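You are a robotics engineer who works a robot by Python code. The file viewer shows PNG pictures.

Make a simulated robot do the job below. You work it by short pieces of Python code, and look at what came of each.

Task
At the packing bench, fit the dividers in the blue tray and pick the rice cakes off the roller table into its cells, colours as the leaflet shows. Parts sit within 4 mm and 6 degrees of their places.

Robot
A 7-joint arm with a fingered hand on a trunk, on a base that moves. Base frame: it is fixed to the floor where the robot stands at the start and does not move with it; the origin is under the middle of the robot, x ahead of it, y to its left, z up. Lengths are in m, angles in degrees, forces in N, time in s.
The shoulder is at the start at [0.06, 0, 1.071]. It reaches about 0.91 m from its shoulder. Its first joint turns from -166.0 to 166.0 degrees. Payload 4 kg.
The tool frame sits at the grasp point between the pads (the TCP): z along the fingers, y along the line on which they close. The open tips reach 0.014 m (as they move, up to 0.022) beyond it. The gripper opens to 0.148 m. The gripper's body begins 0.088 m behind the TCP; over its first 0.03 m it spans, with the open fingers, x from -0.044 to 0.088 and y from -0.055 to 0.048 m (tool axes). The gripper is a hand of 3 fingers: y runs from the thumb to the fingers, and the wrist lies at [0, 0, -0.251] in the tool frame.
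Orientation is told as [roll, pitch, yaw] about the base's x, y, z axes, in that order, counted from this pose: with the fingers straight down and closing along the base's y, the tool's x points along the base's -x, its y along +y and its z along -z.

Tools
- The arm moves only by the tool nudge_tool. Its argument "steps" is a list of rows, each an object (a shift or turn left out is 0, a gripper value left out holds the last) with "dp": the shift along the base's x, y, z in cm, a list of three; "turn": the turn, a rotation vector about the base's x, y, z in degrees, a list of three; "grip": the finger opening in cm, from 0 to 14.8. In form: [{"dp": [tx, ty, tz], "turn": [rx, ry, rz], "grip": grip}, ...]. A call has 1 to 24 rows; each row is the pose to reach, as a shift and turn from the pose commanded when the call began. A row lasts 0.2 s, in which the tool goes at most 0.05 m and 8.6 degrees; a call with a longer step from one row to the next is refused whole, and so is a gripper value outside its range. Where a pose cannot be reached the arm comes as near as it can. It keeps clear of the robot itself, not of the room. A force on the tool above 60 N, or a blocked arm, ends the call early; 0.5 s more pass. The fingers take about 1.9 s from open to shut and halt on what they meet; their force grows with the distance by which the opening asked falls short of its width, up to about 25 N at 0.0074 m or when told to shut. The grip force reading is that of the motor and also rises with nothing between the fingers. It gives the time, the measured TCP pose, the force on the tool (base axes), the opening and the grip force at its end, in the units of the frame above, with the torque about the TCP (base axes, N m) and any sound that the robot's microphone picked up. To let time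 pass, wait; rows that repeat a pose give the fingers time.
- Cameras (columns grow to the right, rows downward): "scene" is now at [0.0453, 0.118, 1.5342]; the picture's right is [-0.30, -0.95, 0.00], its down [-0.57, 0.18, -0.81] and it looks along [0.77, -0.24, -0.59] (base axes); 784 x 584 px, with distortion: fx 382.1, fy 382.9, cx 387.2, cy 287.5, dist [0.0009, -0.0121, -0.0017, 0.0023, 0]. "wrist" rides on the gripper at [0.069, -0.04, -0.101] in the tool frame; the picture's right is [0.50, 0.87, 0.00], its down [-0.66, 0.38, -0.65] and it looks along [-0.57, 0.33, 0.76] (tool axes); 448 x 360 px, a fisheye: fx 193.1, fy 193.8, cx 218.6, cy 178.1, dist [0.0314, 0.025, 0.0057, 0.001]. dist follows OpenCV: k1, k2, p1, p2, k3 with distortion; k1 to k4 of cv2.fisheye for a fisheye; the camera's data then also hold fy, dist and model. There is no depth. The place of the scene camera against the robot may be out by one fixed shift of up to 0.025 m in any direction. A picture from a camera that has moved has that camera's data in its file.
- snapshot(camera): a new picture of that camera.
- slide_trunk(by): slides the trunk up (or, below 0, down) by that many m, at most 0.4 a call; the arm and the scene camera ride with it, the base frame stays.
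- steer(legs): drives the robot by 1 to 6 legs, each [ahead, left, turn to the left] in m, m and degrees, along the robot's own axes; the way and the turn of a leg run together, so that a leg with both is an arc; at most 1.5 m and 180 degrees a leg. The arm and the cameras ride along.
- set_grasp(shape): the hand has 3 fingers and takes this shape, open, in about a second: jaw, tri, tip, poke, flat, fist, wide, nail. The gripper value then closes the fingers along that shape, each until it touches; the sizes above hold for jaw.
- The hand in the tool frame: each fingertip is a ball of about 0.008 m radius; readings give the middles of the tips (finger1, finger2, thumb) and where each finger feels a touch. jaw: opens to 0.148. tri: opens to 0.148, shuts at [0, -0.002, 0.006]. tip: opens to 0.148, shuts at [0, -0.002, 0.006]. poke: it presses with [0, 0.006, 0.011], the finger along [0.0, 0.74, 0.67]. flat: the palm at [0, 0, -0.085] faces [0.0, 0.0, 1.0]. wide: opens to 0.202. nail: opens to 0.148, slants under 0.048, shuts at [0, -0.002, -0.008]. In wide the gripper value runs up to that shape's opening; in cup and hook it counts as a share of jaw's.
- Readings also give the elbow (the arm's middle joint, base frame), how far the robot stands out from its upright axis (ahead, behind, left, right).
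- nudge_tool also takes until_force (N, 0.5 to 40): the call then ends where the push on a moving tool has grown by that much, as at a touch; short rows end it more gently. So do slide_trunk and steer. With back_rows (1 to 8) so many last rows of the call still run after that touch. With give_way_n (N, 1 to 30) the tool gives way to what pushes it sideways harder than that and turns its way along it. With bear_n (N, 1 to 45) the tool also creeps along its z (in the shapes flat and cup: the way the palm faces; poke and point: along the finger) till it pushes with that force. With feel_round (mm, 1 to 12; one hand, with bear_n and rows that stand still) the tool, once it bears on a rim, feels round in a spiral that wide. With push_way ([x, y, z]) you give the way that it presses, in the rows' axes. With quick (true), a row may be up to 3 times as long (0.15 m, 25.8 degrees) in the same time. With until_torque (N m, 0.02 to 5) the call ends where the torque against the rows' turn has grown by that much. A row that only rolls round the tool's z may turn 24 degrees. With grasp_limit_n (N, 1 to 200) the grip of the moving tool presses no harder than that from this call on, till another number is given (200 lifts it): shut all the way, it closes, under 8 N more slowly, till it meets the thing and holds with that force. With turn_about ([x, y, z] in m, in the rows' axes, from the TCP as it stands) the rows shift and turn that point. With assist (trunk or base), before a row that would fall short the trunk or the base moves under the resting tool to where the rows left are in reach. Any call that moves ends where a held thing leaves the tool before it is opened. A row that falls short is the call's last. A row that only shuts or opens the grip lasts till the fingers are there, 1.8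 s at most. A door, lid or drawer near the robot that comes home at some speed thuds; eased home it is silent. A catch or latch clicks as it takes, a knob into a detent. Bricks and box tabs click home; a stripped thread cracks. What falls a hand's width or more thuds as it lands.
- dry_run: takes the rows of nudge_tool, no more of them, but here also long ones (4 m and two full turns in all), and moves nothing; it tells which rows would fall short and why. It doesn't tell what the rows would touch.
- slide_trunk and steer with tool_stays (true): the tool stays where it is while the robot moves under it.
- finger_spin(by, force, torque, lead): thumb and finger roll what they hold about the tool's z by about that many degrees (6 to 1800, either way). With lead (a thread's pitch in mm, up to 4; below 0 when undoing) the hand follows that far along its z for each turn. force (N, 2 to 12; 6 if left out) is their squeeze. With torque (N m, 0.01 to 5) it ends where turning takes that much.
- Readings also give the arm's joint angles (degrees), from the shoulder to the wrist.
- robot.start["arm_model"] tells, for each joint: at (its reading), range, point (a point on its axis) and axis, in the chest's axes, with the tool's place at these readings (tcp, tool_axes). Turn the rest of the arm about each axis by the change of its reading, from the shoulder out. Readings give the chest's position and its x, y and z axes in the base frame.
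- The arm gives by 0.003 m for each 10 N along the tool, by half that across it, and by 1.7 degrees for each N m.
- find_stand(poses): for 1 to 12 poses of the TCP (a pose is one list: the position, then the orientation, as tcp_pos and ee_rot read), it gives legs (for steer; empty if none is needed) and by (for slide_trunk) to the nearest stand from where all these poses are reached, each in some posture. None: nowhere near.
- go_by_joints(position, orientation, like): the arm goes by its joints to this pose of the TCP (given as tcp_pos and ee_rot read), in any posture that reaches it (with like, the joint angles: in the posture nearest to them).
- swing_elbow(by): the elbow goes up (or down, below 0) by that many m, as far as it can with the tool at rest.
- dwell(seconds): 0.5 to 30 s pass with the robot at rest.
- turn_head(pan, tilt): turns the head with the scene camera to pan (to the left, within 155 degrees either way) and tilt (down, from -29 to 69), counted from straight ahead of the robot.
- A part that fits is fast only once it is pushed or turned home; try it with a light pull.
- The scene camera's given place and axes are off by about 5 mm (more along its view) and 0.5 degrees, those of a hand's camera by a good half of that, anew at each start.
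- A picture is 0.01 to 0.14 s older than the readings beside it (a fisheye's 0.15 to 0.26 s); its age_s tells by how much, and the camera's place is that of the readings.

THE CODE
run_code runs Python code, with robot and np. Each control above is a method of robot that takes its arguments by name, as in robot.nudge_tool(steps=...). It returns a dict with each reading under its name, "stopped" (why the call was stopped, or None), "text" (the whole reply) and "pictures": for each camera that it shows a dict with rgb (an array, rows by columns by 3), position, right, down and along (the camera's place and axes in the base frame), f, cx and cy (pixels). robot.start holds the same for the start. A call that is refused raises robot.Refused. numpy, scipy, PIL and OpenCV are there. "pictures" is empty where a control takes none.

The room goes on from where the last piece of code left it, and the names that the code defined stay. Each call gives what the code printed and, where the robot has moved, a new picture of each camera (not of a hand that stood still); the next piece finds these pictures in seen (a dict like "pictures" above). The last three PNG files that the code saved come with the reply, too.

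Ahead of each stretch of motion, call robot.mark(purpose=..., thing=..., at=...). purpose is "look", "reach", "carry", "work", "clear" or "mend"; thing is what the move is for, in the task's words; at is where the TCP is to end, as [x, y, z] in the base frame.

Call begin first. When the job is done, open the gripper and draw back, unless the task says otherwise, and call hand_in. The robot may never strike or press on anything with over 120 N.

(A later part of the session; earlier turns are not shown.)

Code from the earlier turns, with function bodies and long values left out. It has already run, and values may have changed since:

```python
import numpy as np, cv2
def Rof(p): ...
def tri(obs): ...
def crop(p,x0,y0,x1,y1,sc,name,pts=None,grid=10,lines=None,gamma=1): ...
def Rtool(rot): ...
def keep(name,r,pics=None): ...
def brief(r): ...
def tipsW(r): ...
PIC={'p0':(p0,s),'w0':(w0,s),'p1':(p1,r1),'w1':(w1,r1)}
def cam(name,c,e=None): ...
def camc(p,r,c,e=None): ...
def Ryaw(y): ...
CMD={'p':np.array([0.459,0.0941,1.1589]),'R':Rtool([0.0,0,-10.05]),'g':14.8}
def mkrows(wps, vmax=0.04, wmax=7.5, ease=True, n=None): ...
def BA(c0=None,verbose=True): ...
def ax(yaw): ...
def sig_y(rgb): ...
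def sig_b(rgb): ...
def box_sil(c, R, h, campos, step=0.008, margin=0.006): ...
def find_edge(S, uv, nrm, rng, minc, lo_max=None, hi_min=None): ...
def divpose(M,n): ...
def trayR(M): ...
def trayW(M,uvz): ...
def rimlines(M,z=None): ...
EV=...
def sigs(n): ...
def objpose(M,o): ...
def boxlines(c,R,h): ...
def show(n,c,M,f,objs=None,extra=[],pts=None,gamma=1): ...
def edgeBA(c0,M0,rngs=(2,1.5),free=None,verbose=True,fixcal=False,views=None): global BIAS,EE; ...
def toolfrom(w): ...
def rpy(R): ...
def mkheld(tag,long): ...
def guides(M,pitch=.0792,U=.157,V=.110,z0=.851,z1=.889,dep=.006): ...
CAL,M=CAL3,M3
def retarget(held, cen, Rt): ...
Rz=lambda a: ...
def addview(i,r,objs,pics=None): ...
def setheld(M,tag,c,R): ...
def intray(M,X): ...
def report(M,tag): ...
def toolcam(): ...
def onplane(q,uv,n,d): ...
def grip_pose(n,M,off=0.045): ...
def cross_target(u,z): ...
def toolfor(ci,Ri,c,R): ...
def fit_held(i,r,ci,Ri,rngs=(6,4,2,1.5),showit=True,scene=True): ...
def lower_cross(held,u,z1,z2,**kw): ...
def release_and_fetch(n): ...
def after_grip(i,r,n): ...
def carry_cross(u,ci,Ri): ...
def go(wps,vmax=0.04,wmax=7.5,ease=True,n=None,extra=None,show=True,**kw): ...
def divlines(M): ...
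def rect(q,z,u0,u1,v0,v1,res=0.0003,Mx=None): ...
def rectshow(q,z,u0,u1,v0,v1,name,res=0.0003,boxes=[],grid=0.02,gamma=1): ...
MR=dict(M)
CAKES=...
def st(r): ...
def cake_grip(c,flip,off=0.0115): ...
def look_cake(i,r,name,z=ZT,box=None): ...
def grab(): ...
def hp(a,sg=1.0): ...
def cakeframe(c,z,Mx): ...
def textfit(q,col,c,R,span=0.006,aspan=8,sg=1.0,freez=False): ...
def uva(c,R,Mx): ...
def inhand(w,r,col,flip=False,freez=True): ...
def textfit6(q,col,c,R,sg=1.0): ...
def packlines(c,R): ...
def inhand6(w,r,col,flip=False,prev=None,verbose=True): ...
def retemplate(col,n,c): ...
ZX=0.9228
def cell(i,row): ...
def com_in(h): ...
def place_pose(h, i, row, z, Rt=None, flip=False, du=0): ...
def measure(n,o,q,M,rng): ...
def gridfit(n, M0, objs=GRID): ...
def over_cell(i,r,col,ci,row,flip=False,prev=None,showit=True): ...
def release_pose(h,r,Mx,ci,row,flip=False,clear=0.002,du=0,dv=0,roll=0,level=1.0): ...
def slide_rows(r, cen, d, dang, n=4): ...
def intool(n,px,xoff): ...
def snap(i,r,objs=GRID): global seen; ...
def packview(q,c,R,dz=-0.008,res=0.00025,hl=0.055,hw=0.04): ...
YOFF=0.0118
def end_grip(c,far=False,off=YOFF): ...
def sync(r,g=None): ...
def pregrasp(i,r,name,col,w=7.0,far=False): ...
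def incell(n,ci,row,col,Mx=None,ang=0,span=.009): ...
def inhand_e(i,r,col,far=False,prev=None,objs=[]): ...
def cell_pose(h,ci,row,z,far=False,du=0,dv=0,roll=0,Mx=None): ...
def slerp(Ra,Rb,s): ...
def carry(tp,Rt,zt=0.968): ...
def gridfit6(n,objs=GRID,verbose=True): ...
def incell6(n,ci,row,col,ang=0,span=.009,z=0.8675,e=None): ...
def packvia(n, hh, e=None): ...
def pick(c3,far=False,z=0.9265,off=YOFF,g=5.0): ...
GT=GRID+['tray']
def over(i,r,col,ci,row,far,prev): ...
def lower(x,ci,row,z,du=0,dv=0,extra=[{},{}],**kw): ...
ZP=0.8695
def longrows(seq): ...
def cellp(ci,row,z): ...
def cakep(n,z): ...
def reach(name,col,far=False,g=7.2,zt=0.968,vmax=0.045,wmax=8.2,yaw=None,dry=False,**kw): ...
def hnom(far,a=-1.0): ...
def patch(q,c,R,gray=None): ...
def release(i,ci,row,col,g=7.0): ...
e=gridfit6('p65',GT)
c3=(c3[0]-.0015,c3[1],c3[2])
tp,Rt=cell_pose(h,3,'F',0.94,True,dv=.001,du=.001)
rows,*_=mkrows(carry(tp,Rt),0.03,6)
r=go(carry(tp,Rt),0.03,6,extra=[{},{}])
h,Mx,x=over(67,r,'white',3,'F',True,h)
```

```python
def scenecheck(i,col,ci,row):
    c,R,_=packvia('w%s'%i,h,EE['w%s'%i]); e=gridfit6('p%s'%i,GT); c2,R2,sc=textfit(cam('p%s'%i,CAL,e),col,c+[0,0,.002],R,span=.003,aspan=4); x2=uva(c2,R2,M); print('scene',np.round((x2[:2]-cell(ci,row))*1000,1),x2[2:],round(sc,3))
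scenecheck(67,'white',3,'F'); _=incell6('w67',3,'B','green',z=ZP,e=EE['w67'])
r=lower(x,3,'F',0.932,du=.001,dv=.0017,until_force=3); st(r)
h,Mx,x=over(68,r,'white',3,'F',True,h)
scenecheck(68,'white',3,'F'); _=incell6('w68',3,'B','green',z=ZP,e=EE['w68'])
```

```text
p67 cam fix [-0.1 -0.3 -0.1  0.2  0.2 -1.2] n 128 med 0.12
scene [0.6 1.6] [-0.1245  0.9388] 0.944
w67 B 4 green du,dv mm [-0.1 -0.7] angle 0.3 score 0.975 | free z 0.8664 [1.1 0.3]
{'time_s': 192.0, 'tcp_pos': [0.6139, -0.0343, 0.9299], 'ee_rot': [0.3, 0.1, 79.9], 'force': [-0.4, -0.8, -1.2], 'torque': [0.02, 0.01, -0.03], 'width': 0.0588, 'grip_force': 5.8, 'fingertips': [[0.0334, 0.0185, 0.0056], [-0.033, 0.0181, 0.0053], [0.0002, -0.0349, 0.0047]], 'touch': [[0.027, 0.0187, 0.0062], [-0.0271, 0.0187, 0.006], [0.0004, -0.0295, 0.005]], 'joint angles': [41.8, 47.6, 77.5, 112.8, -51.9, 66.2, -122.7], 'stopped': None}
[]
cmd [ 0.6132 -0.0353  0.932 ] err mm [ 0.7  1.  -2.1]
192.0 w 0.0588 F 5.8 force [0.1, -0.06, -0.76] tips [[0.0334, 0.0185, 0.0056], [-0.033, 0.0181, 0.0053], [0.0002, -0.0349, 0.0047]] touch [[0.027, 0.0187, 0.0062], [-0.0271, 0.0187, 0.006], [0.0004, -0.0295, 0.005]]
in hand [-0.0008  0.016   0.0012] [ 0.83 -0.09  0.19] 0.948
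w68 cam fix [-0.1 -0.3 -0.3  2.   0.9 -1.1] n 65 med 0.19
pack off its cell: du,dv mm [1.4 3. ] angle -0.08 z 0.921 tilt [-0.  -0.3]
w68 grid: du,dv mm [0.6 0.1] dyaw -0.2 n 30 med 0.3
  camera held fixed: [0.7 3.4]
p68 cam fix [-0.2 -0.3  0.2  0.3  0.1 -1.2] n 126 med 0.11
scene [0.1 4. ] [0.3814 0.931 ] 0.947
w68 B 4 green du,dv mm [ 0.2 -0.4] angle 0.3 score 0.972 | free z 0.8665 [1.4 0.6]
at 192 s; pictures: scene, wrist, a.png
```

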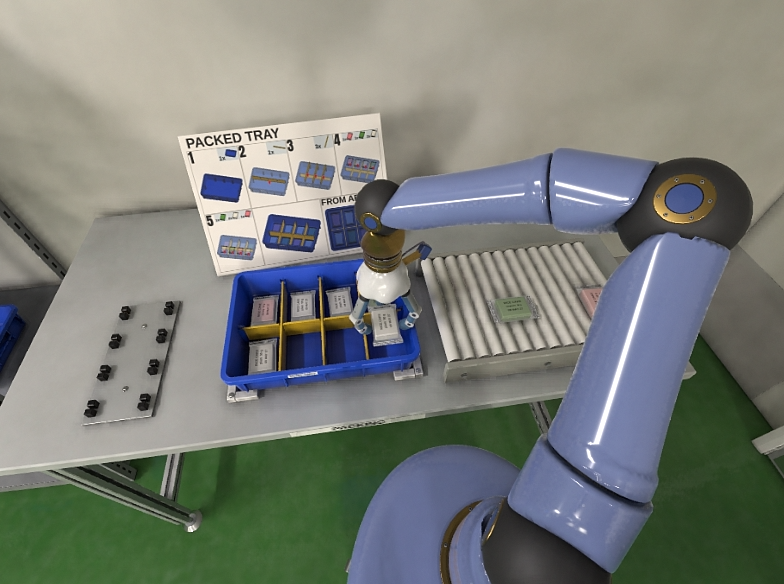

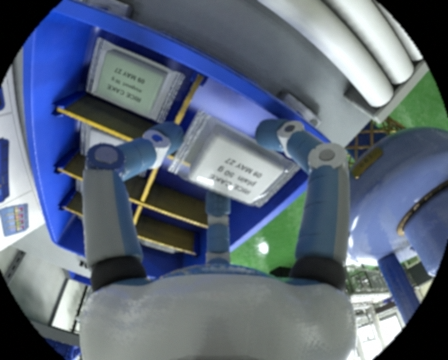

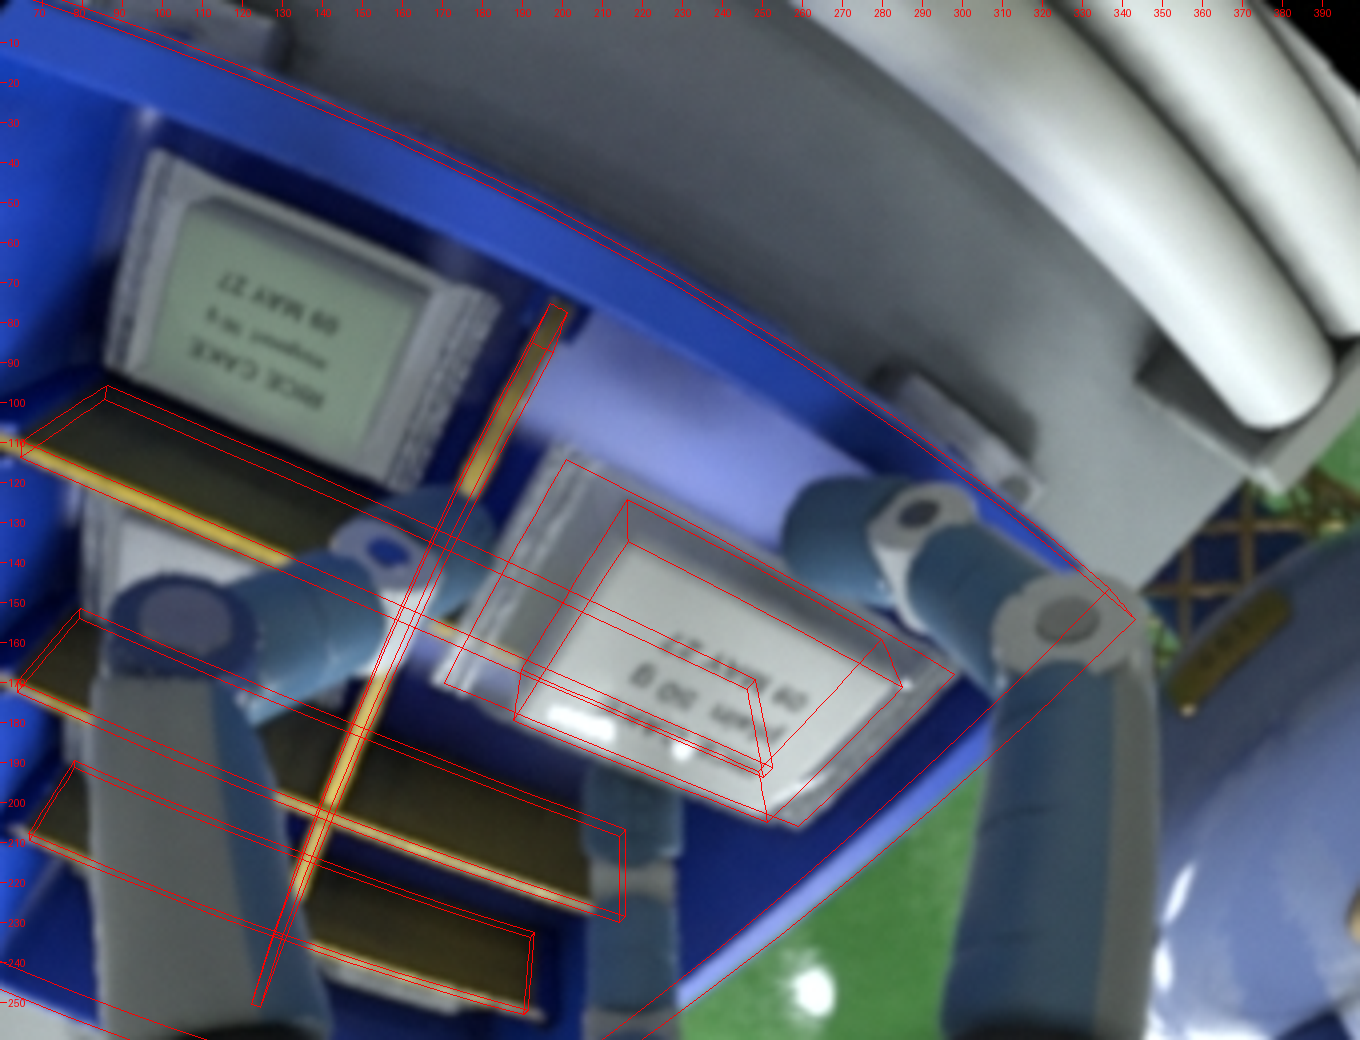

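```python
r,x=release(69,3,'F','white',6.8)
```

```text
193.4 w 0.067 F 0.0 force [0.13, -0.26, 0.07] tips [[0.0358, 0.0205, 0.0061], [-0.0362, 0.0202, 0.0062], [0.0004, -0.0423, 0.0064]] touch None
[]
w69 cam fix [-0.2  0.6  0.2  0.2  1.7 -6.9] n 65 med 0.14
w69 F 4 white du,dv mm [0.7 1.6] angle 0.8 score 0.949 | free z 0.865 [ 2.6 -0. ]
at release [2.2 3. ] [-0.3597  0.9211]
at 193 s; pictures: scene, wrist, a.png
```

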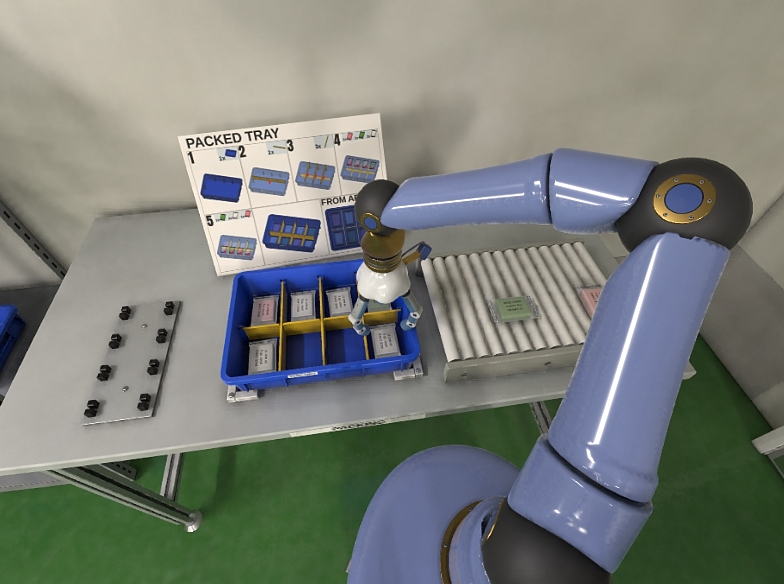

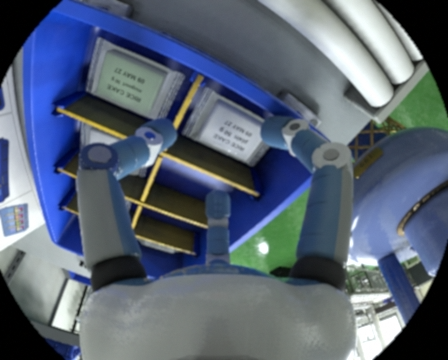

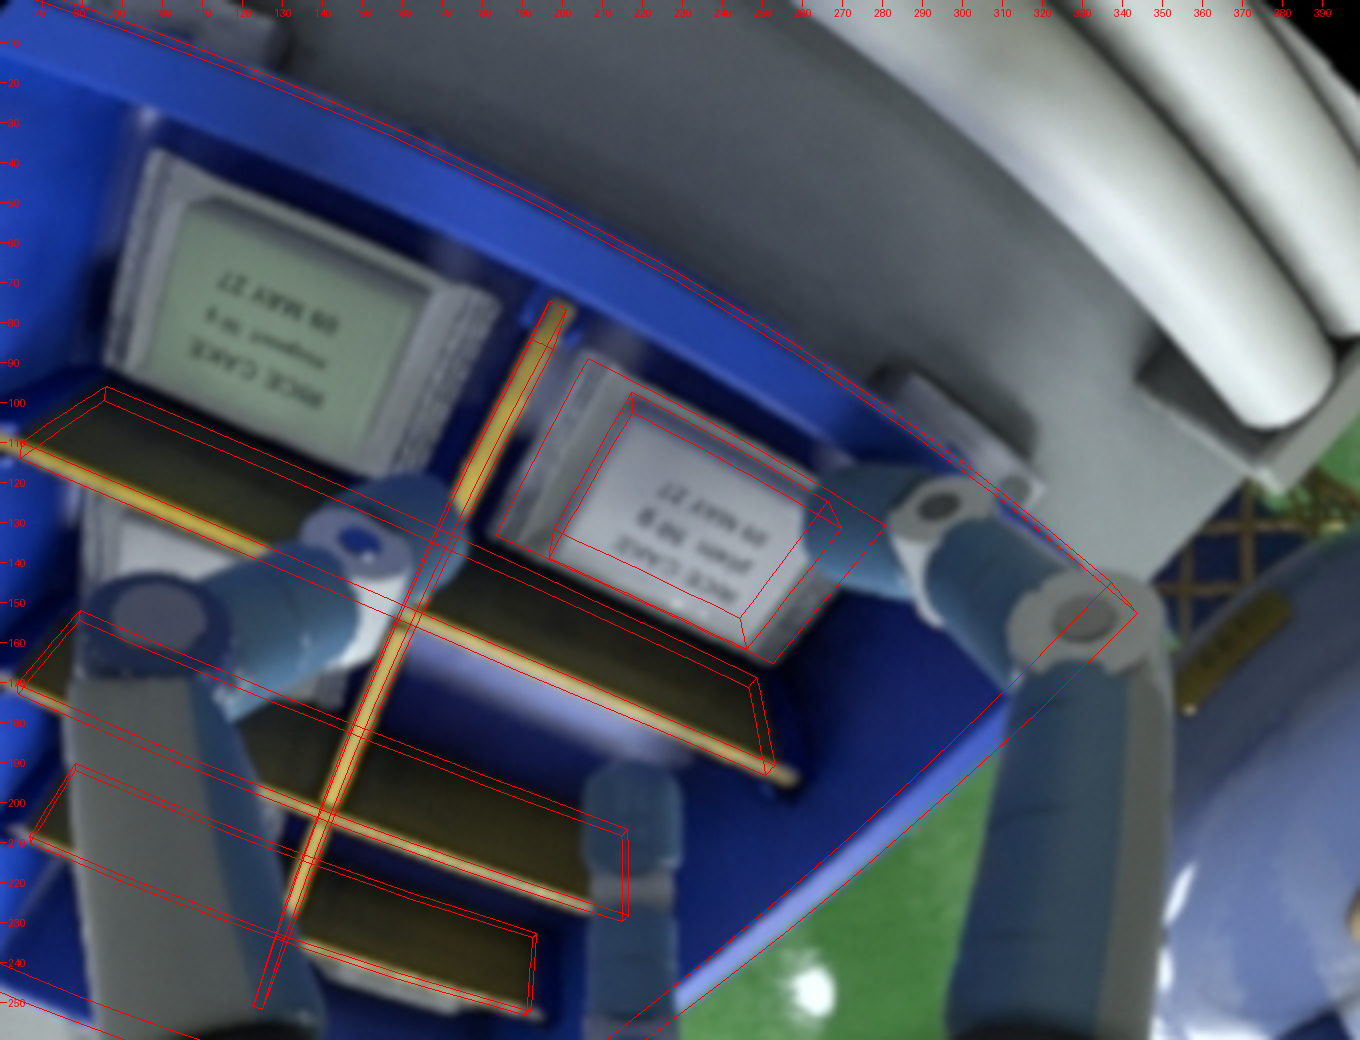

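```python
c,R,sc=textfit(cam('w66',CAL),'pink',*cakeframe(CAKES['pinkF'],ZX,MR),span=.006); x_=uva(c,R,MR); print(x_,sc); CAKES['pinkF']=tuple(x_[:3])
reach('pinkF','pink',True,7.3,dry=True)
r=reach('pinkF','pink',True,7.3); print(r['elbow'])
c3,tg,yaw=pregrasp(70,r,'pinkF','pink',7.3,True)
EV['p70']=GT; e=gridfit6('p70',GT); _=incell6('p70',3,'F','white',z=ZP,e=e)
```

```text
[-0.5352 -0.0569 -3.8329  0.9228] 0.9624179005622864
11 every row is in reach
fingertips at the last pose, as now bent (base frame): [[0.504, -0.473, 0.945], [0.521, -0.404, 0.945], [0.574, -0.454, 0.945]]
{'time_s': 196.1, 'tcp_pos': [0.532, -0.4456, 0.951], 'ee_rot': [0.3, -0.2, 75.9], 'force': [-0.3, 1.0, 0.3], 'torque': [-0.01, 0.02, 0.0], 'width': 0.0723, 'grip_force': 0.1, 'fingertips': [[0.0377, 0.0222, 0.0062], [-0.0392, 0.0226, 0.0055], [-0.0002, -0.0437, 0.006]], 'joint angles': [84.2, 66.9, 86.4, 88.9, -66.6, 87.5, -172.9], 'stopped': None}
[]
cmd [ 0.5322 -0.4442  0.952 ] err mm [-0.2 -1.4 -1. ]
[0.2135, -0.3719, 1.2023]
cake [-0.5312 -0.0599 -4.0902  0.9228] score 0.983 in tool [-0.0023  0.0132  0.028 ]
p70 cam fix [-0.2  0.2 -0.3 -0.3 -0.2 -0.5] n 197 med 0.11
p70 F 4 white du,dv mm [0.4 1.3] angle 1.5 score 0.943 | free z 0.8689 [0.3 1.7]
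at 196 s; pictures: scene, wrist, a.png
```

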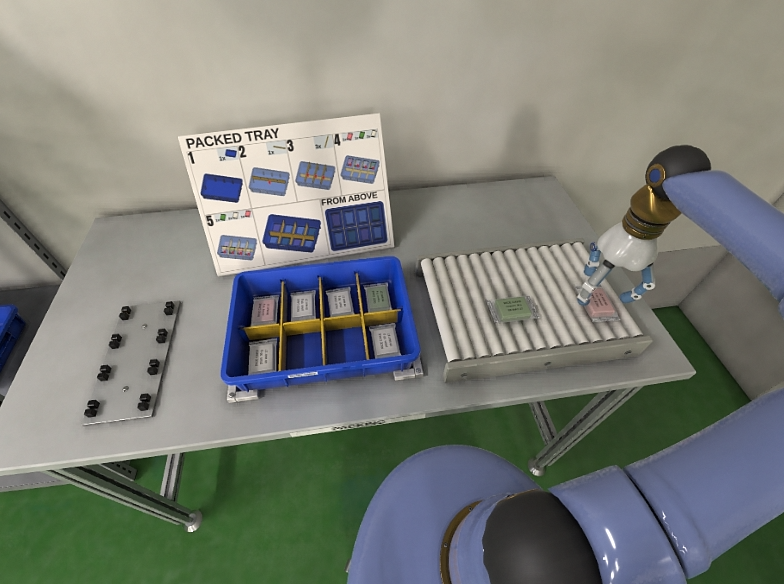

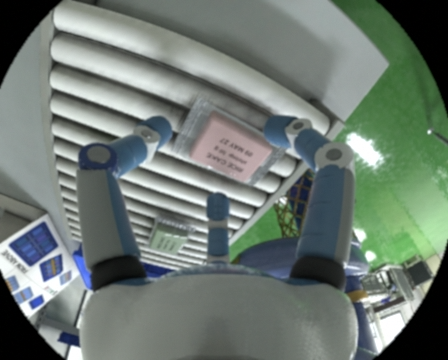

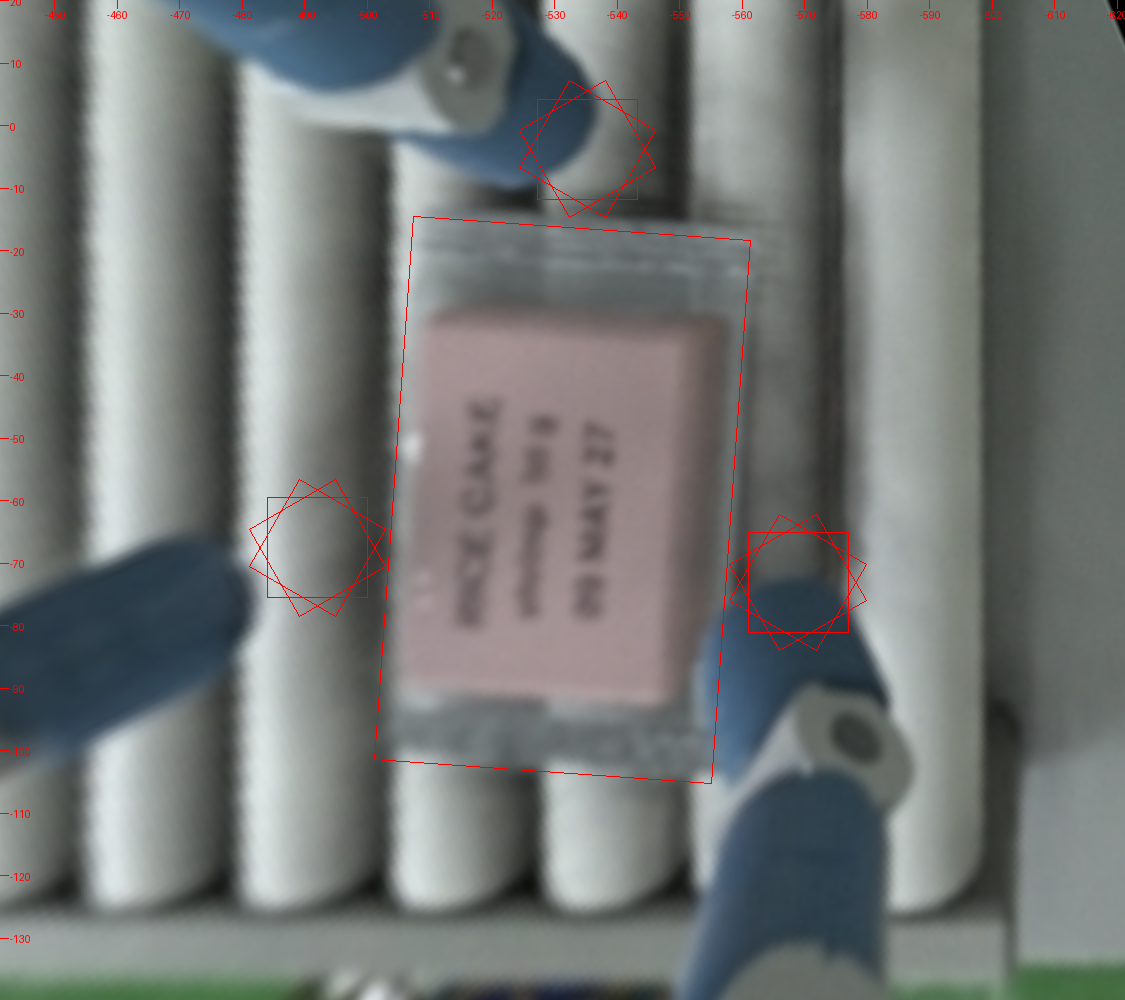

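```python
def relc3(i,c3,far,want=(-.001,.0126)):
    t,Rt=toolfrom(PIC['w%s'%i][0]); ci=Rt.T@(trayW(MR,[c3[0],c3[1],ZX])[0]-t)
    tg=CMD['p']+Rt@[ci[0]-want[0],ci[1]-want[1],0]; _,yaw=end_grip(c3,far)
    u=intray(MR,tg+YOFF*ax(yaw)[1])[0]; return (u[0],u[1],c3[2])
c3=relc3(70,c3,True); print(c3)
r=pick(c3,True,z=0.9268)
h=inhand_e(71,r,'pink',True)
```

```text
(np.float64(-0.5338543162999185), np.float64(-0.05737995456699359), np.float64(-4.090216831809414))
{'time_s': 197.7, 'tcp_pos': [0.5322, -0.4416, 0.9251], 'ee_rot': [0.4, -0.1, 75.4], 'force': [-0.4, 0.2, 0.5], 'torque': [0.01, 0.01, 0.02], 'width': 0.0723, 'grip_force': 0.1, 'fingertips': [[0.0377, 0.0222, 0.0062], [-0.0392, 0.0226, 0.0055], [-0.0002, -0.0437, 0.006]], 'joint angles': [84.1, 68.8, 85.0, 90.7, -68.7, 85.5, -171.1], 'stopped': None}
[]
cmd [ 0.5319 -0.4428  0.9268] err mm [ 0.3  1.2 -1.7]
197.7 w 0.0723 F 0.1 force [-0.4, 0.2, 0.5] tips [[0.0377, 0.0222, 0.0062], [-0.0392, 0.0226, 0.0055], [-0.0002, -0.0437, 0.006]] touch None
198.6 w 0.0597 F 5.8 force [-0.18, -0.01, -0.23] tips [[0.0332, 0.0174, 0.0066], [-0.0332, 0.0194, 0.0054], [0.0, -0.0369, 0.006]] touch [[0.0273, 0.0174, 0.0054], [-0.0273, 0.0183, 0.0063], [0.0008, -0.0308, 0.0061]]
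in hand [-0.0012  0.0133  0.0015] [ 1.53 -0.02 -0.52] 0.977
at 199 s; pictures: scene, wrist
```

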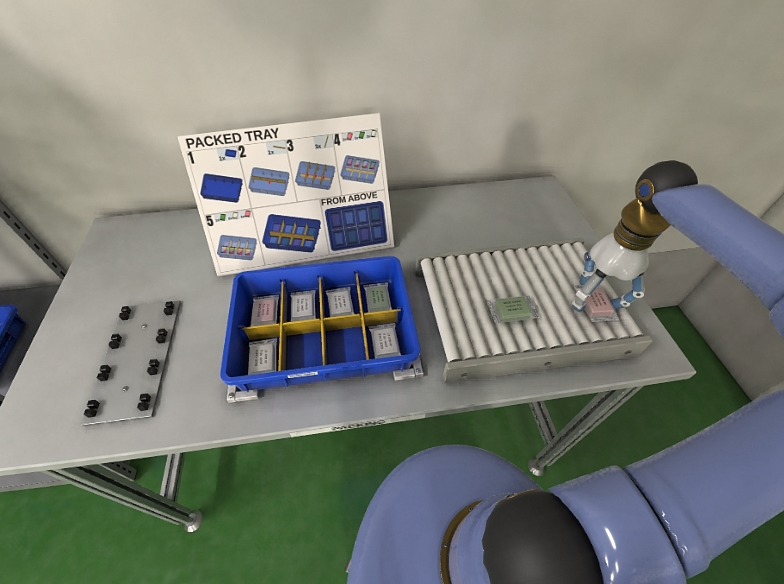

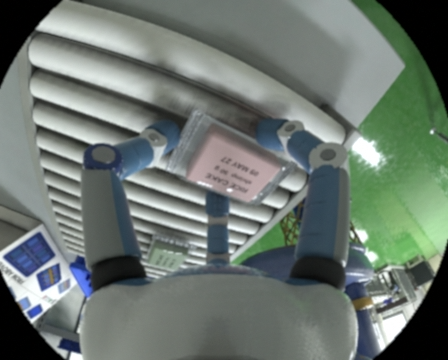

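```python
tp,Rt=cell_pose(h,2,'F',0.925,True,dv=.002,du=.001)
rows,*_=mkrows(carry(tp,Rt),0.032,6); print(len(rows),robot.dry_run(steps=rows)['text'].split('\n')[0])
robot.mark(purpose='carry',thing='pink rice cake',at=[float(tp[0]),float(tp[1]),0.91])
r=go(carry(tp,Rt),0.032,6,extra=[{},{}]); st(r)
h,Mx,x=over(72,r,'pink',2,'F',True,h); scenecheck(72,'pink',2,'F')
```

```text
19 every row is in reach
{'time_s': 202.8, 'tcp_pos': [0.6257, 0.0433, 0.9229], 'ee_rot': [0.4, 0.0, 78.8], 'force': [0.3, -0.6, -0.1], 'torque': [0.05, 0.01, 0.03], 'width': 0.0583, 'grip_force': 5.8, 'fingertips': [[0.0322, 0.0191, 0.0056], [-0.0332, 0.0194, 0.0054], [-0.0004, -0.036, 0.006]], 'touch': [[0.0268, 0.0198, 0.0056], [-0.0266, 0.0191, 0.0057], [-0.0003, -0.0304, 0.0057]], 'joint angles': [29.5, 56.5, 80.6, 108.1, -59.2, 72.7, -108.4], 'stopped': None}
[]
cmd [0.6246 0.0431 0.925 ] err mm [ 1.1  0.2 -2.1]
202.8 w 0.0583 F 5.8 force [0.21, 0.03, -1.05] tips [[0.0322, 0.0191, 0.0056], [-0.0332, 0.0194, 0.0054], [-0.0004, -0.036, 0.006]] touch [[0.0268, 0.0198, 0.0056], [-0.0266, 0.0191, 0.0057], [-0.0003, -0.0304, 0.0057]]
in hand [-0.0014  0.0151  0.0023] [ 1.11 -0.45 -0.64] 0.861
w72 cam fix [ 0.3  0.2 -0.8 -2.9  1.3 -3.6] n 65 med 0.14
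pack off its cell: du,dv mm [2.4 1.3] angle -0.59 z 0.9125 tilt [-0.2 -0.5]
w72 grid: du,dv mm [ 0.9 -0. ] dyaw -0.09 n 36 med 0.44
  camera held fixed: [1.3 0.9]
p72 cam fix [-0.1  0.1  0.2  0.1 -0.1  0.2] n 88 med 0.08
scene [0.4 2.6] [-0.328   0.9225] 0.947
at 203 s; pictures: scene, wrist, a.png
```

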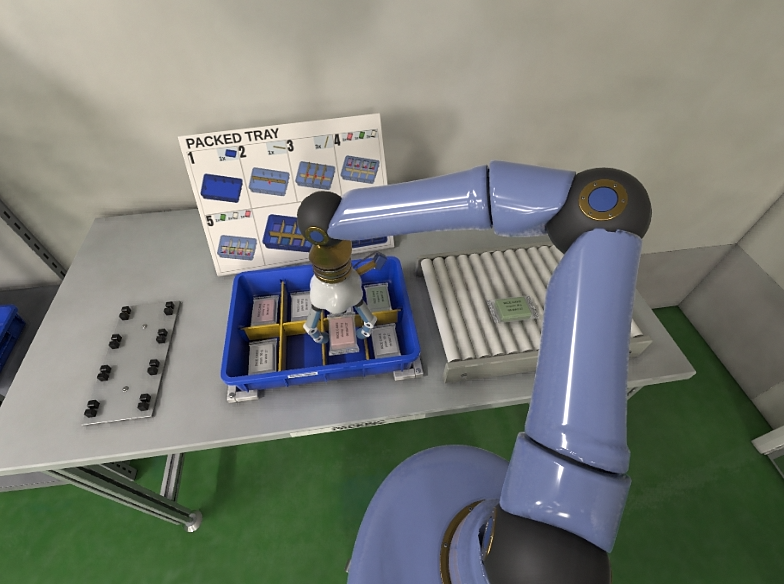

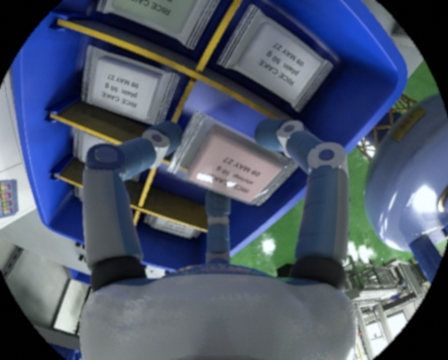

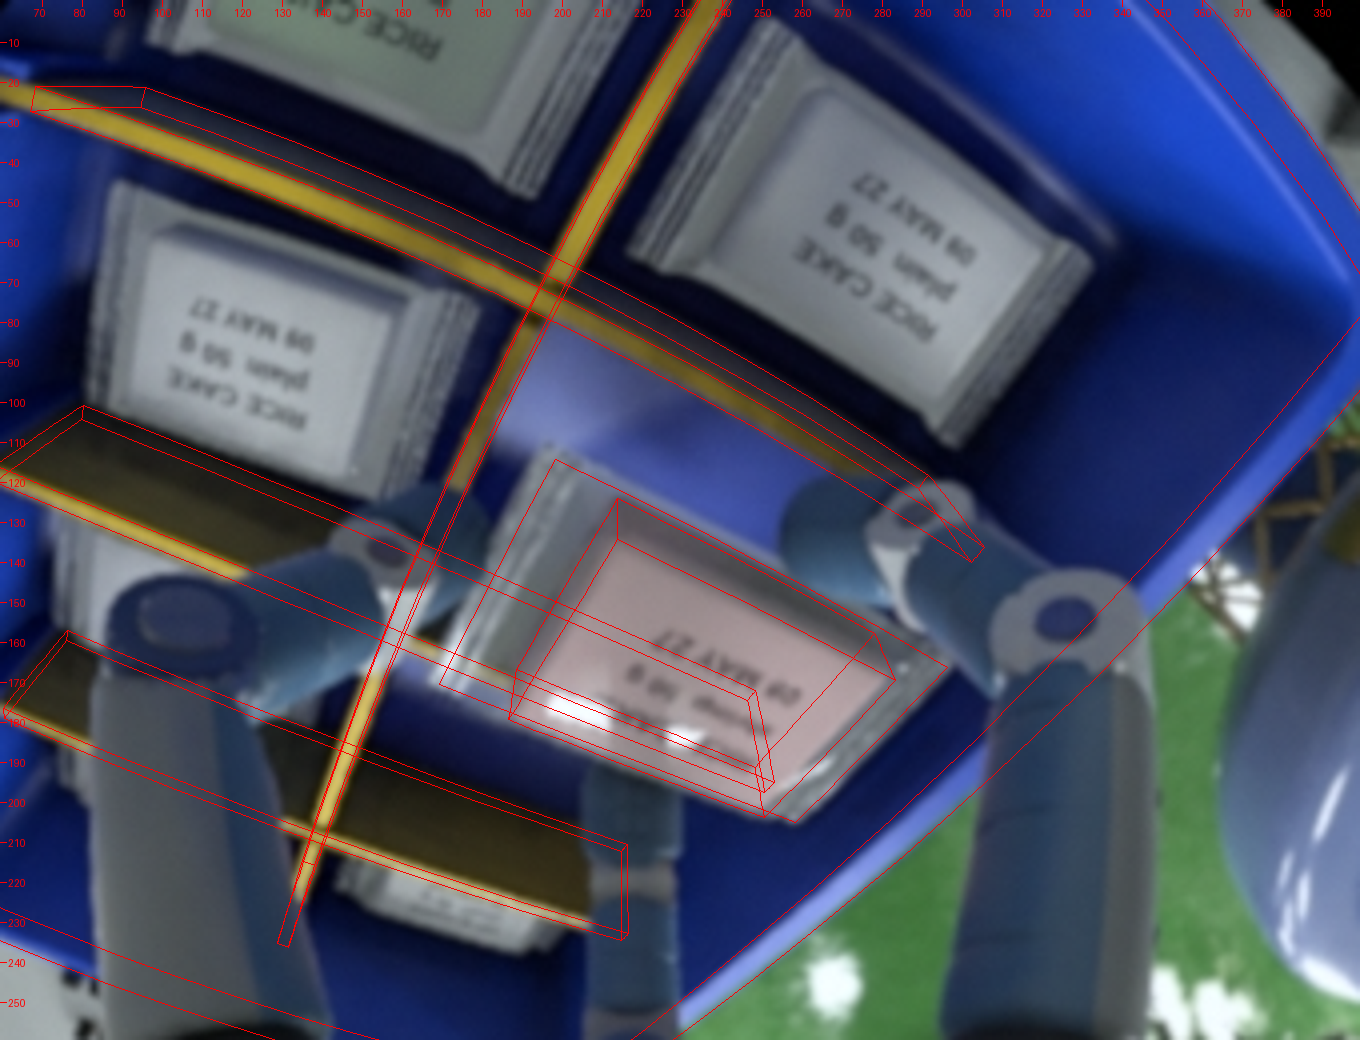

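```python
r=lower(x,2,'F',0.912,du=.002,dv=.001); st(r)
h,Mx,x=over(73,r,'pink',2,'F',True,h); scenecheck(73,'pink',2,'F')
d=(x[:2]-cell(2,'F')-[.0016,.0012])*1000
if np.linalg.norm(d)<1.8 and not r['stopped']: r,x=release(74,2,'F','pink',7.2)
```

```text
{'time_s': 203.9, 'tcp_pos': [0.625, 0.0424, 0.9119], 'ee_rot': [0.5, 0.1, 79.3], 'force': [-1.1, -0.7, -1.2], 'torque': [0.0, 0.0, 0.0], 'width': 0.0597, 'grip_force': 5.9, 'fingertips': [[0.032, 0.019, 0.0047], [-0.0332, 0.0194, 0.0054], [-0.0003, -0.0358, 0.005]], 'touch': [[0.0264, 0.0181, 0.0058], [-0.0277, 0.0193, 0.0053], [-0.0004, -0.0302, 0.0052]], 'joint angles': [29.2, 57.2, 79.3, 108.9, -60.4, 71.4, -108.3], 'stopped': None}
[]
cmd [0.6243 0.0429 0.912 ] err mm [ 0.7 -0.5 -0.1]
203.9 w 0.0597 F 5.9 force [0.02, 0.04, -0.37] tips [[0.032, 0.019, 0.0047], [-0.0332, 0.0194, 0.0054], [-0.0003, -0.0358, 0.005]] touch [[0.0264, 0.0181, 0.0058], [-0.0277, 0.0193, 0.0053], [-0.0004, -0.0302, 0.0052]]
in hand [-0.0017  0.015   0.0017] [ 1.03 -0.52 -0.29] 0.854
w73 cam fix [-2.1  0.6  0.  -2.5  1.5 -5.2] n 59 med 0.12
pack off its cell: du,dv mm [2.2 0.6] angle -0.47 z 0.9007 tilt [-0.3 -0.5]
w73 grid: du,dv mm [0.3 1.8] dyaw 0.26 n 37 med 0.31
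  camera held fixed: [2.  0.6]
p73 cam fix [ 0.1  0.1  0.3  0.1 -0.2  0.5] n 88 med 0.08
scene [-0.3  2.3] [-0.3109  0.9107] 0.942
205.3 w 0.0715 F 0.0 force [-0.2, -0.04, -0.37] tips [[0.0374, 0.0224, 0.005], [-0.0379, 0.0206, 0.0053], [0.0002, -0.0434, 0.0056]] touch None
[]
w74 cam fix [-0.5  0.3  0.1 -3.4 -0.  -0.1] n 74 med 0.15
w74 F 3 pink du,dv mm [-0.6  0. ] angle -0.2 score 0.95 | free z 0.8656 [ 1.3 -1.5]
at release [1.3 0.7] [0.1277 0.9006]
at 205 s; pictures: scene, wrist, a.png
```

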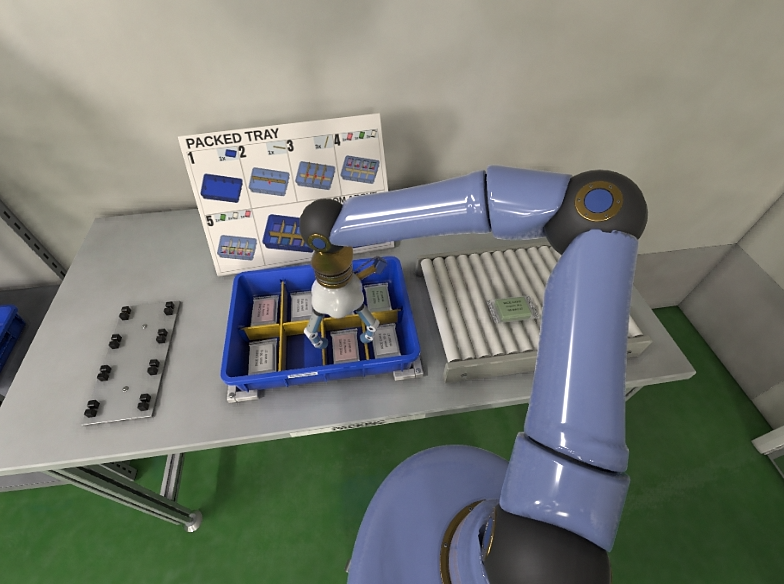

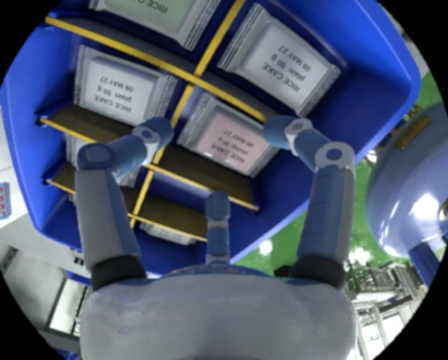

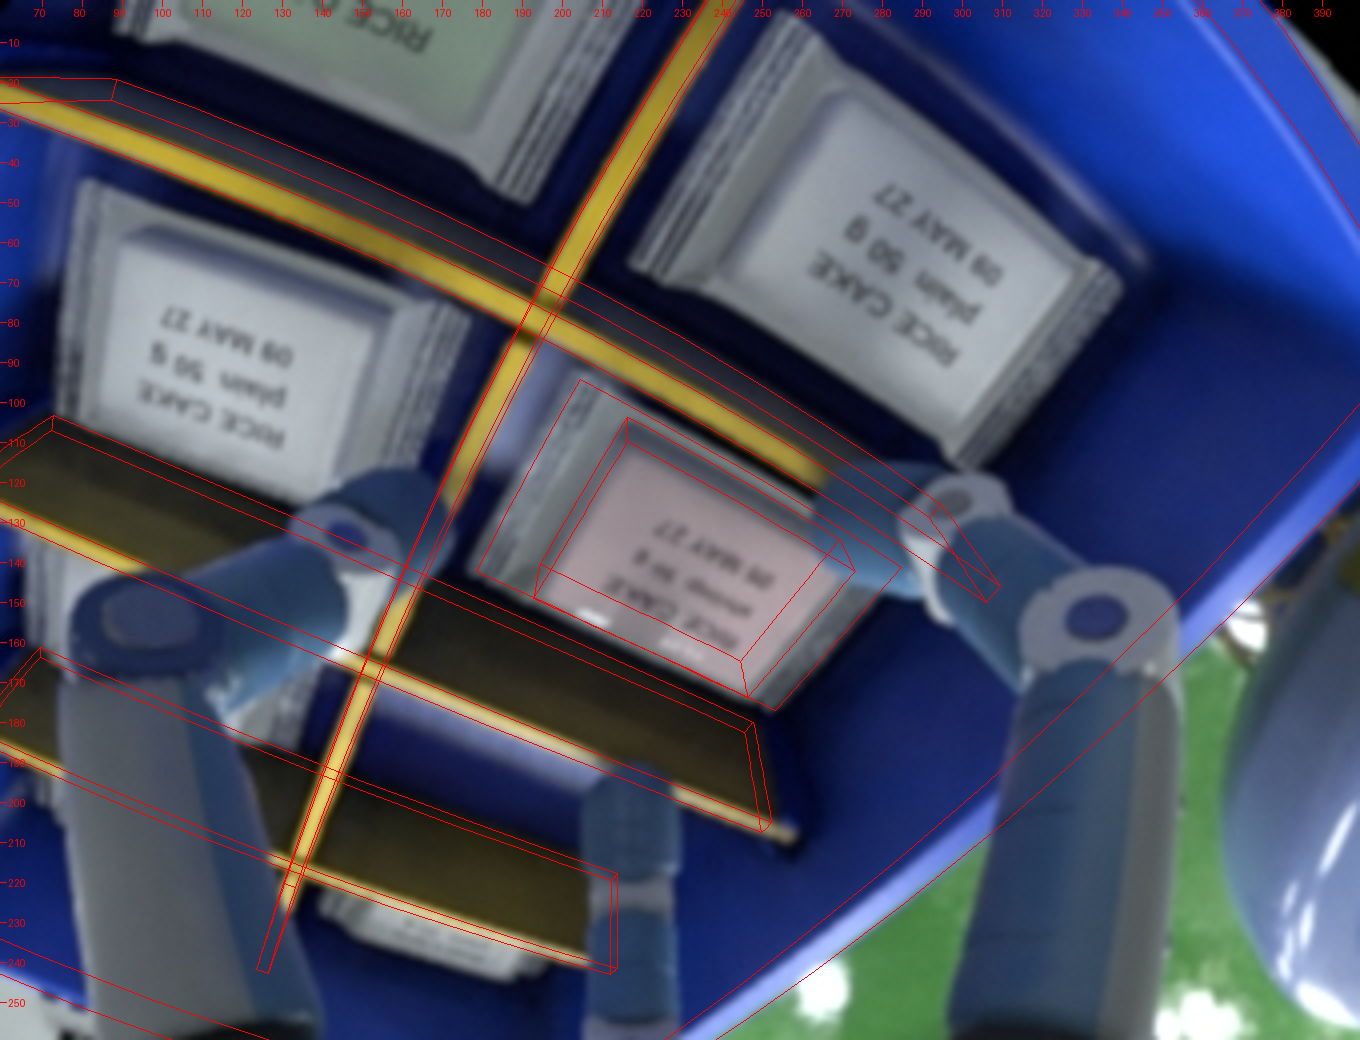

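```python
c,R,sc=textfit(cam('p74',CAL),'green',*cakeframe(CAKES['greenF'],ZX,MR),span=.006); print(uva(c,R,MR),sc)
reach('greenF','green',True,7.3,dry=True)
r=reach('greenF','green',True,7.3); print(r['elbow'])
c3,tg,yaw=pregrasp(75,r,'greenF','green',7.3,True)
EV['p75']=GT; e=gridfit6('p75',GT); _=incell6('p75',2,'F','pink',z=ZP,e=e)
```

```text
[ -0.3681  -0.0467 -89.9476   0.9228] 0.94940584897995
13 every row is in reach
fingertips at the last pose, as now bent (base frame): [[0.525, -0.261, 0.946], [0.6, -0.276, 0.945], [0.551, -0.333, 0.945]]
{'time_s': 208.4, 'tcp_pos': [0.559, -0.289, 0.9505], 'ee_rot': [0.0, 0.0, -10.6], 'force': [0.3, -0.1, -0.2], 'torque': [-0.01, 0.03, 0.01], 'width': 0.0715, 'grip_force': 0.0, 'fingertips': [[0.0374, 0.0224, 0.005], [-0.0377, 0.0222, 0.0065], [0.0002, -0.0434, 0.0056]], 'joint angles': [77.0, 44.7, 76.2, 109.1, -47.8, 67.0, -72.5], 'stopped': None}
[]
cmd [ 0.558  -0.2906  0.952 ] err mm [ 1.   1.6 -1.5]
[0.2524, -0.3011, 1.3081]
cake [ -0.3662  -0.046  -90.1999   0.9228] score 0.978 in tool [0.0012 0.0127 0.0284]
p75 cam fix [-0.   0.3 -0.2 -0.3 -0.4 -0.4] n 183 med 0.1
p75 F 3 pink du,dv mm [-0.4 -0.3] angle -0.3 score 0.949 | free z 0.8577 [0.1 6.9]
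at 208 s; pictures: scene, wrist, a.png
```

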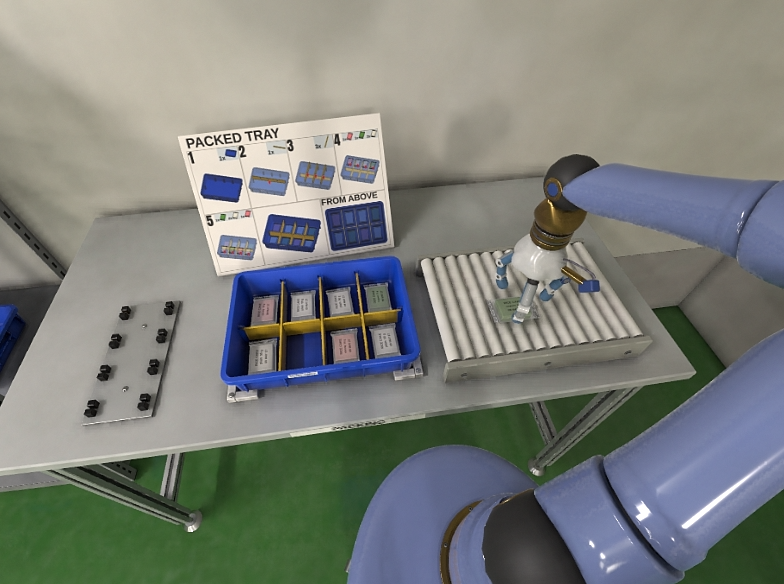

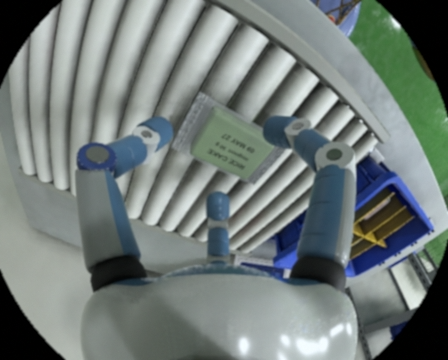

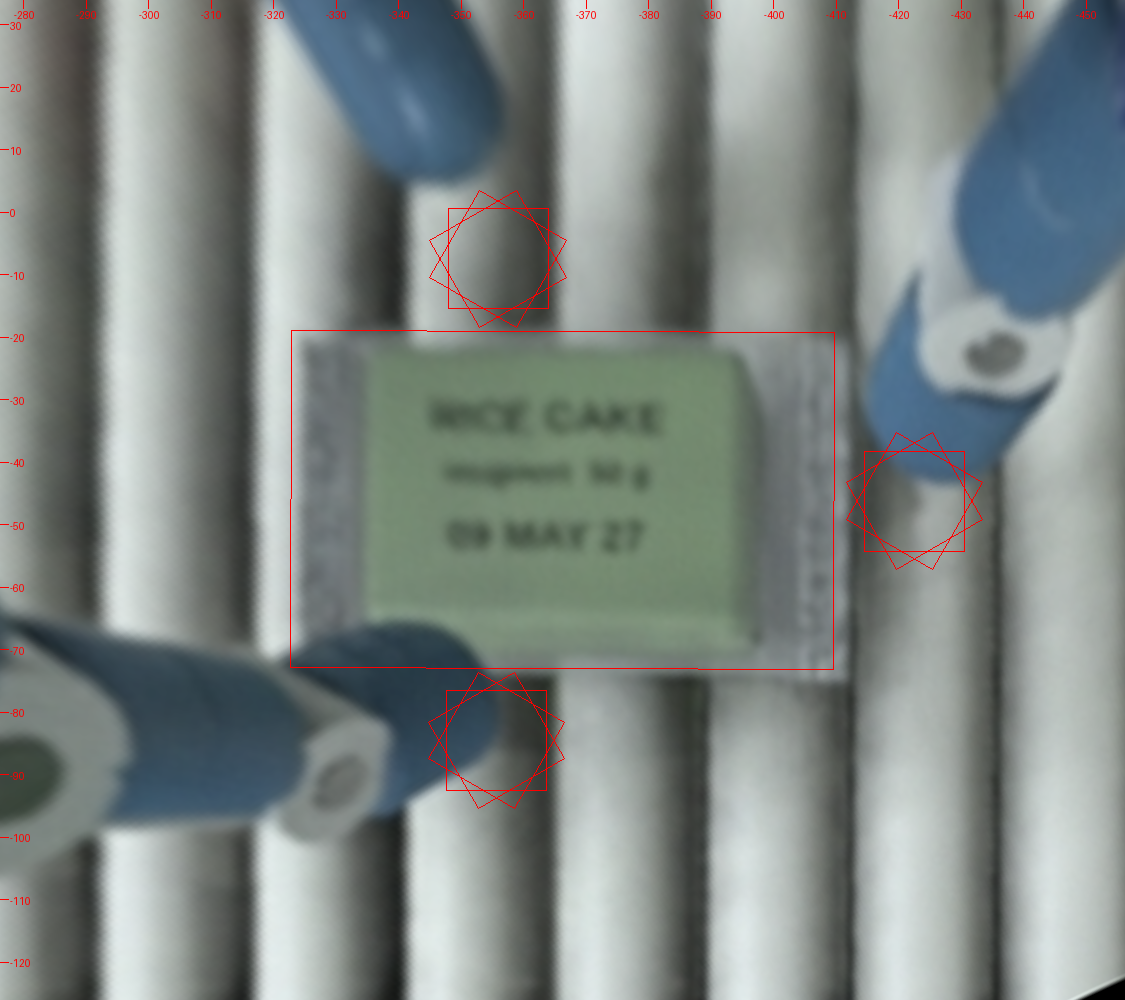

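```python
c3=relc3(75,c3,True,want=(-.001,.013)); print(c3)
r=pick(c3,True,z=0.9268)
h=inhand_e(76,r,'green',True)
```

```text
(np.float64(-0.3687777684291541), np.float64(-0.04917752238495507), np.float64(-90.19985334540559))
{'time_s': 210.1, 'tcp_pos': [0.5563, -0.2903, 0.9267], 'ee_rot': [-0.1, 0.0, -10.5], 'force': [0.5, -0.7, 0.2], 'torque': [-0.02, -0.03, -0.01], 'width': 0.0715, 'grip_force': 0.1, 'fingertips': [[0.0374, 0.0224, 0.005], [-0.0377, 0.0222, 0.0065], [0.0002, -0.0434, 0.0056]], 'joint angles': [75.9, 46.0, 73.4, 111.1, -50.2, 63.9, -71.1], 'stopped': None}
[]
cmd [ 0.5557 -0.2905  0.9268] err mm [ 0.6  0.2 -0.1]
210.1 w 0.0715 F 0.1 force [0.5, -0.7, 0.2] tips [[0.0374, 0.0224, 0.005], [-0.0377, 0.0222, 0.0065], [0.0002, -0.0434, 0.0056]] touch None
210.9 w 0.0599 F 6.0 force [-0.13, 0.08, 0.13] tips [[0.0335, 0.0179, 0.0047], [-0.0334, 0.0176, 0.0063], [-0.0004, -0.0372, 0.0056]] touch [[0.0265, 0.0177, 0.005], [-0.0269, 0.0181, 0.0053], [-0.0003, -0.0312, 0.0057]]
in hand [0.     0.0128 0.0008] [ 0.28  0.79 -0.39] 0.976
at 211 s; pictures: scene, wrist
```

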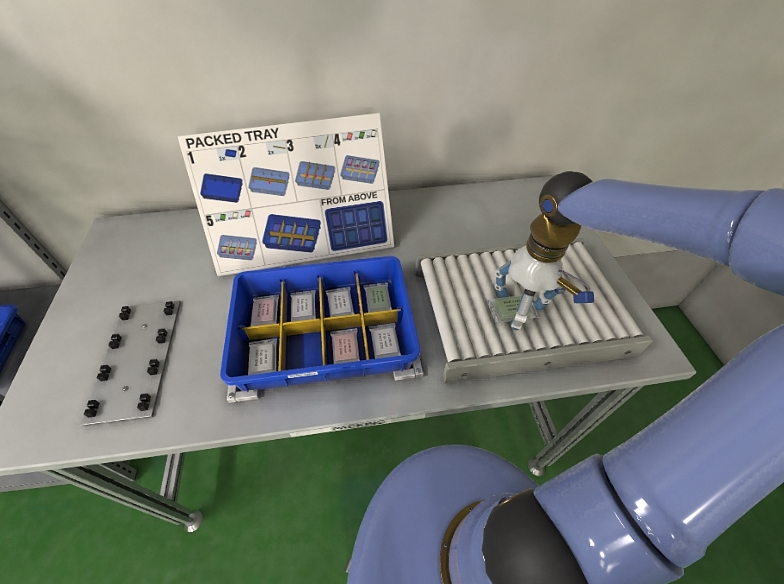

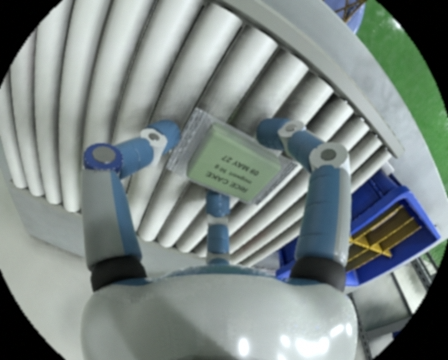

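```python
tp,Rt=cell_pose(h,1,'F',0.925,True,dv=.0015,du=.0005)
rows,*_=mkrows(carry(tp,Rt),0.032,6.5); print(len(rows),robot.dry_run(steps=rows)['text'].split('\n')[0])
robot.mark(purpose='carry',thing='green rice cake',at=[float(tp[0]),float(tp[1]),0.91])
r=go(carry(tp,Rt),0.032,6.5,extra=[{},{}]); st(r)
h,Mx,x=over(77,r,'green',1,'F',True,h); scenecheck(77,'green',1,'F')
```

```text
17 every row is in reach
{'time_s': 214.8, 'tcp_pos': [0.6383, 0.1226, 0.9218], 'ee_rot': [0.3, 0.1, 79.0], 'force': [0.6, 0.3, -0.7], 'torque': [-0.01, -0.04, 0.0], 'width': 0.0574, 'grip_force': 6.2, 'fingertips': [[0.0325, 0.0188, 0.0055], [-0.034, 0.0194, 0.0058], [-0.0002, -0.0359, 0.0066]], 'touch': [[0.0273, 0.0193, 0.0061], [-0.0281, 0.0186, 0.0057], [-0.0002, -0.0295, 0.0057]], 'joint angles': [15.2, 58.8, 77.8, 99.2, -59.8, 74.9, -102.9], 'stopped': None}
[]
cmd [0.6381 0.1223 0.925 ] err mm [ 0.2  0.3 -3.2]
214.8 w 0.0574 F 6.2 force [0.42, 0.18, -1.08] tips [[0.0325, 0.0188, 0.0055], [-0.034, 0.0194, 0.0058], [-0.0002, -0.0359, 0.0066]] touch [[0.0273, 0.0193, 0.0061], [-0.0281, 0.0186, 0.0057], [-0.0002, -0.0295, 0.0057]]
in hand [0.0002 0.0139 0.0015] [1.39 0.71 0.26] 0.871
w77 cam fix [ 0.2  0.2  0.5 -1.5  1.1 -0.6] n 75 med 0.12
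pack off its cell: du,dv mm [2.2 1.7] angle -1.24 z 0.9129 tilt [ 0.8 -1.1]
w77 grid: du,dv mm [-0.2 -0.4] dyaw -0.04 n 44 med 0.21
  camera held fixed: [2.1 1.6]
p77 cam fix [-0.3  0.3  0.2 -0.1 -0.3  0.1] n 79 med 0.07
scene [0.9 1.5] [-0.6695  0.9229] 0.948
at 215 s; pictures: scene, wrist, a.png
```

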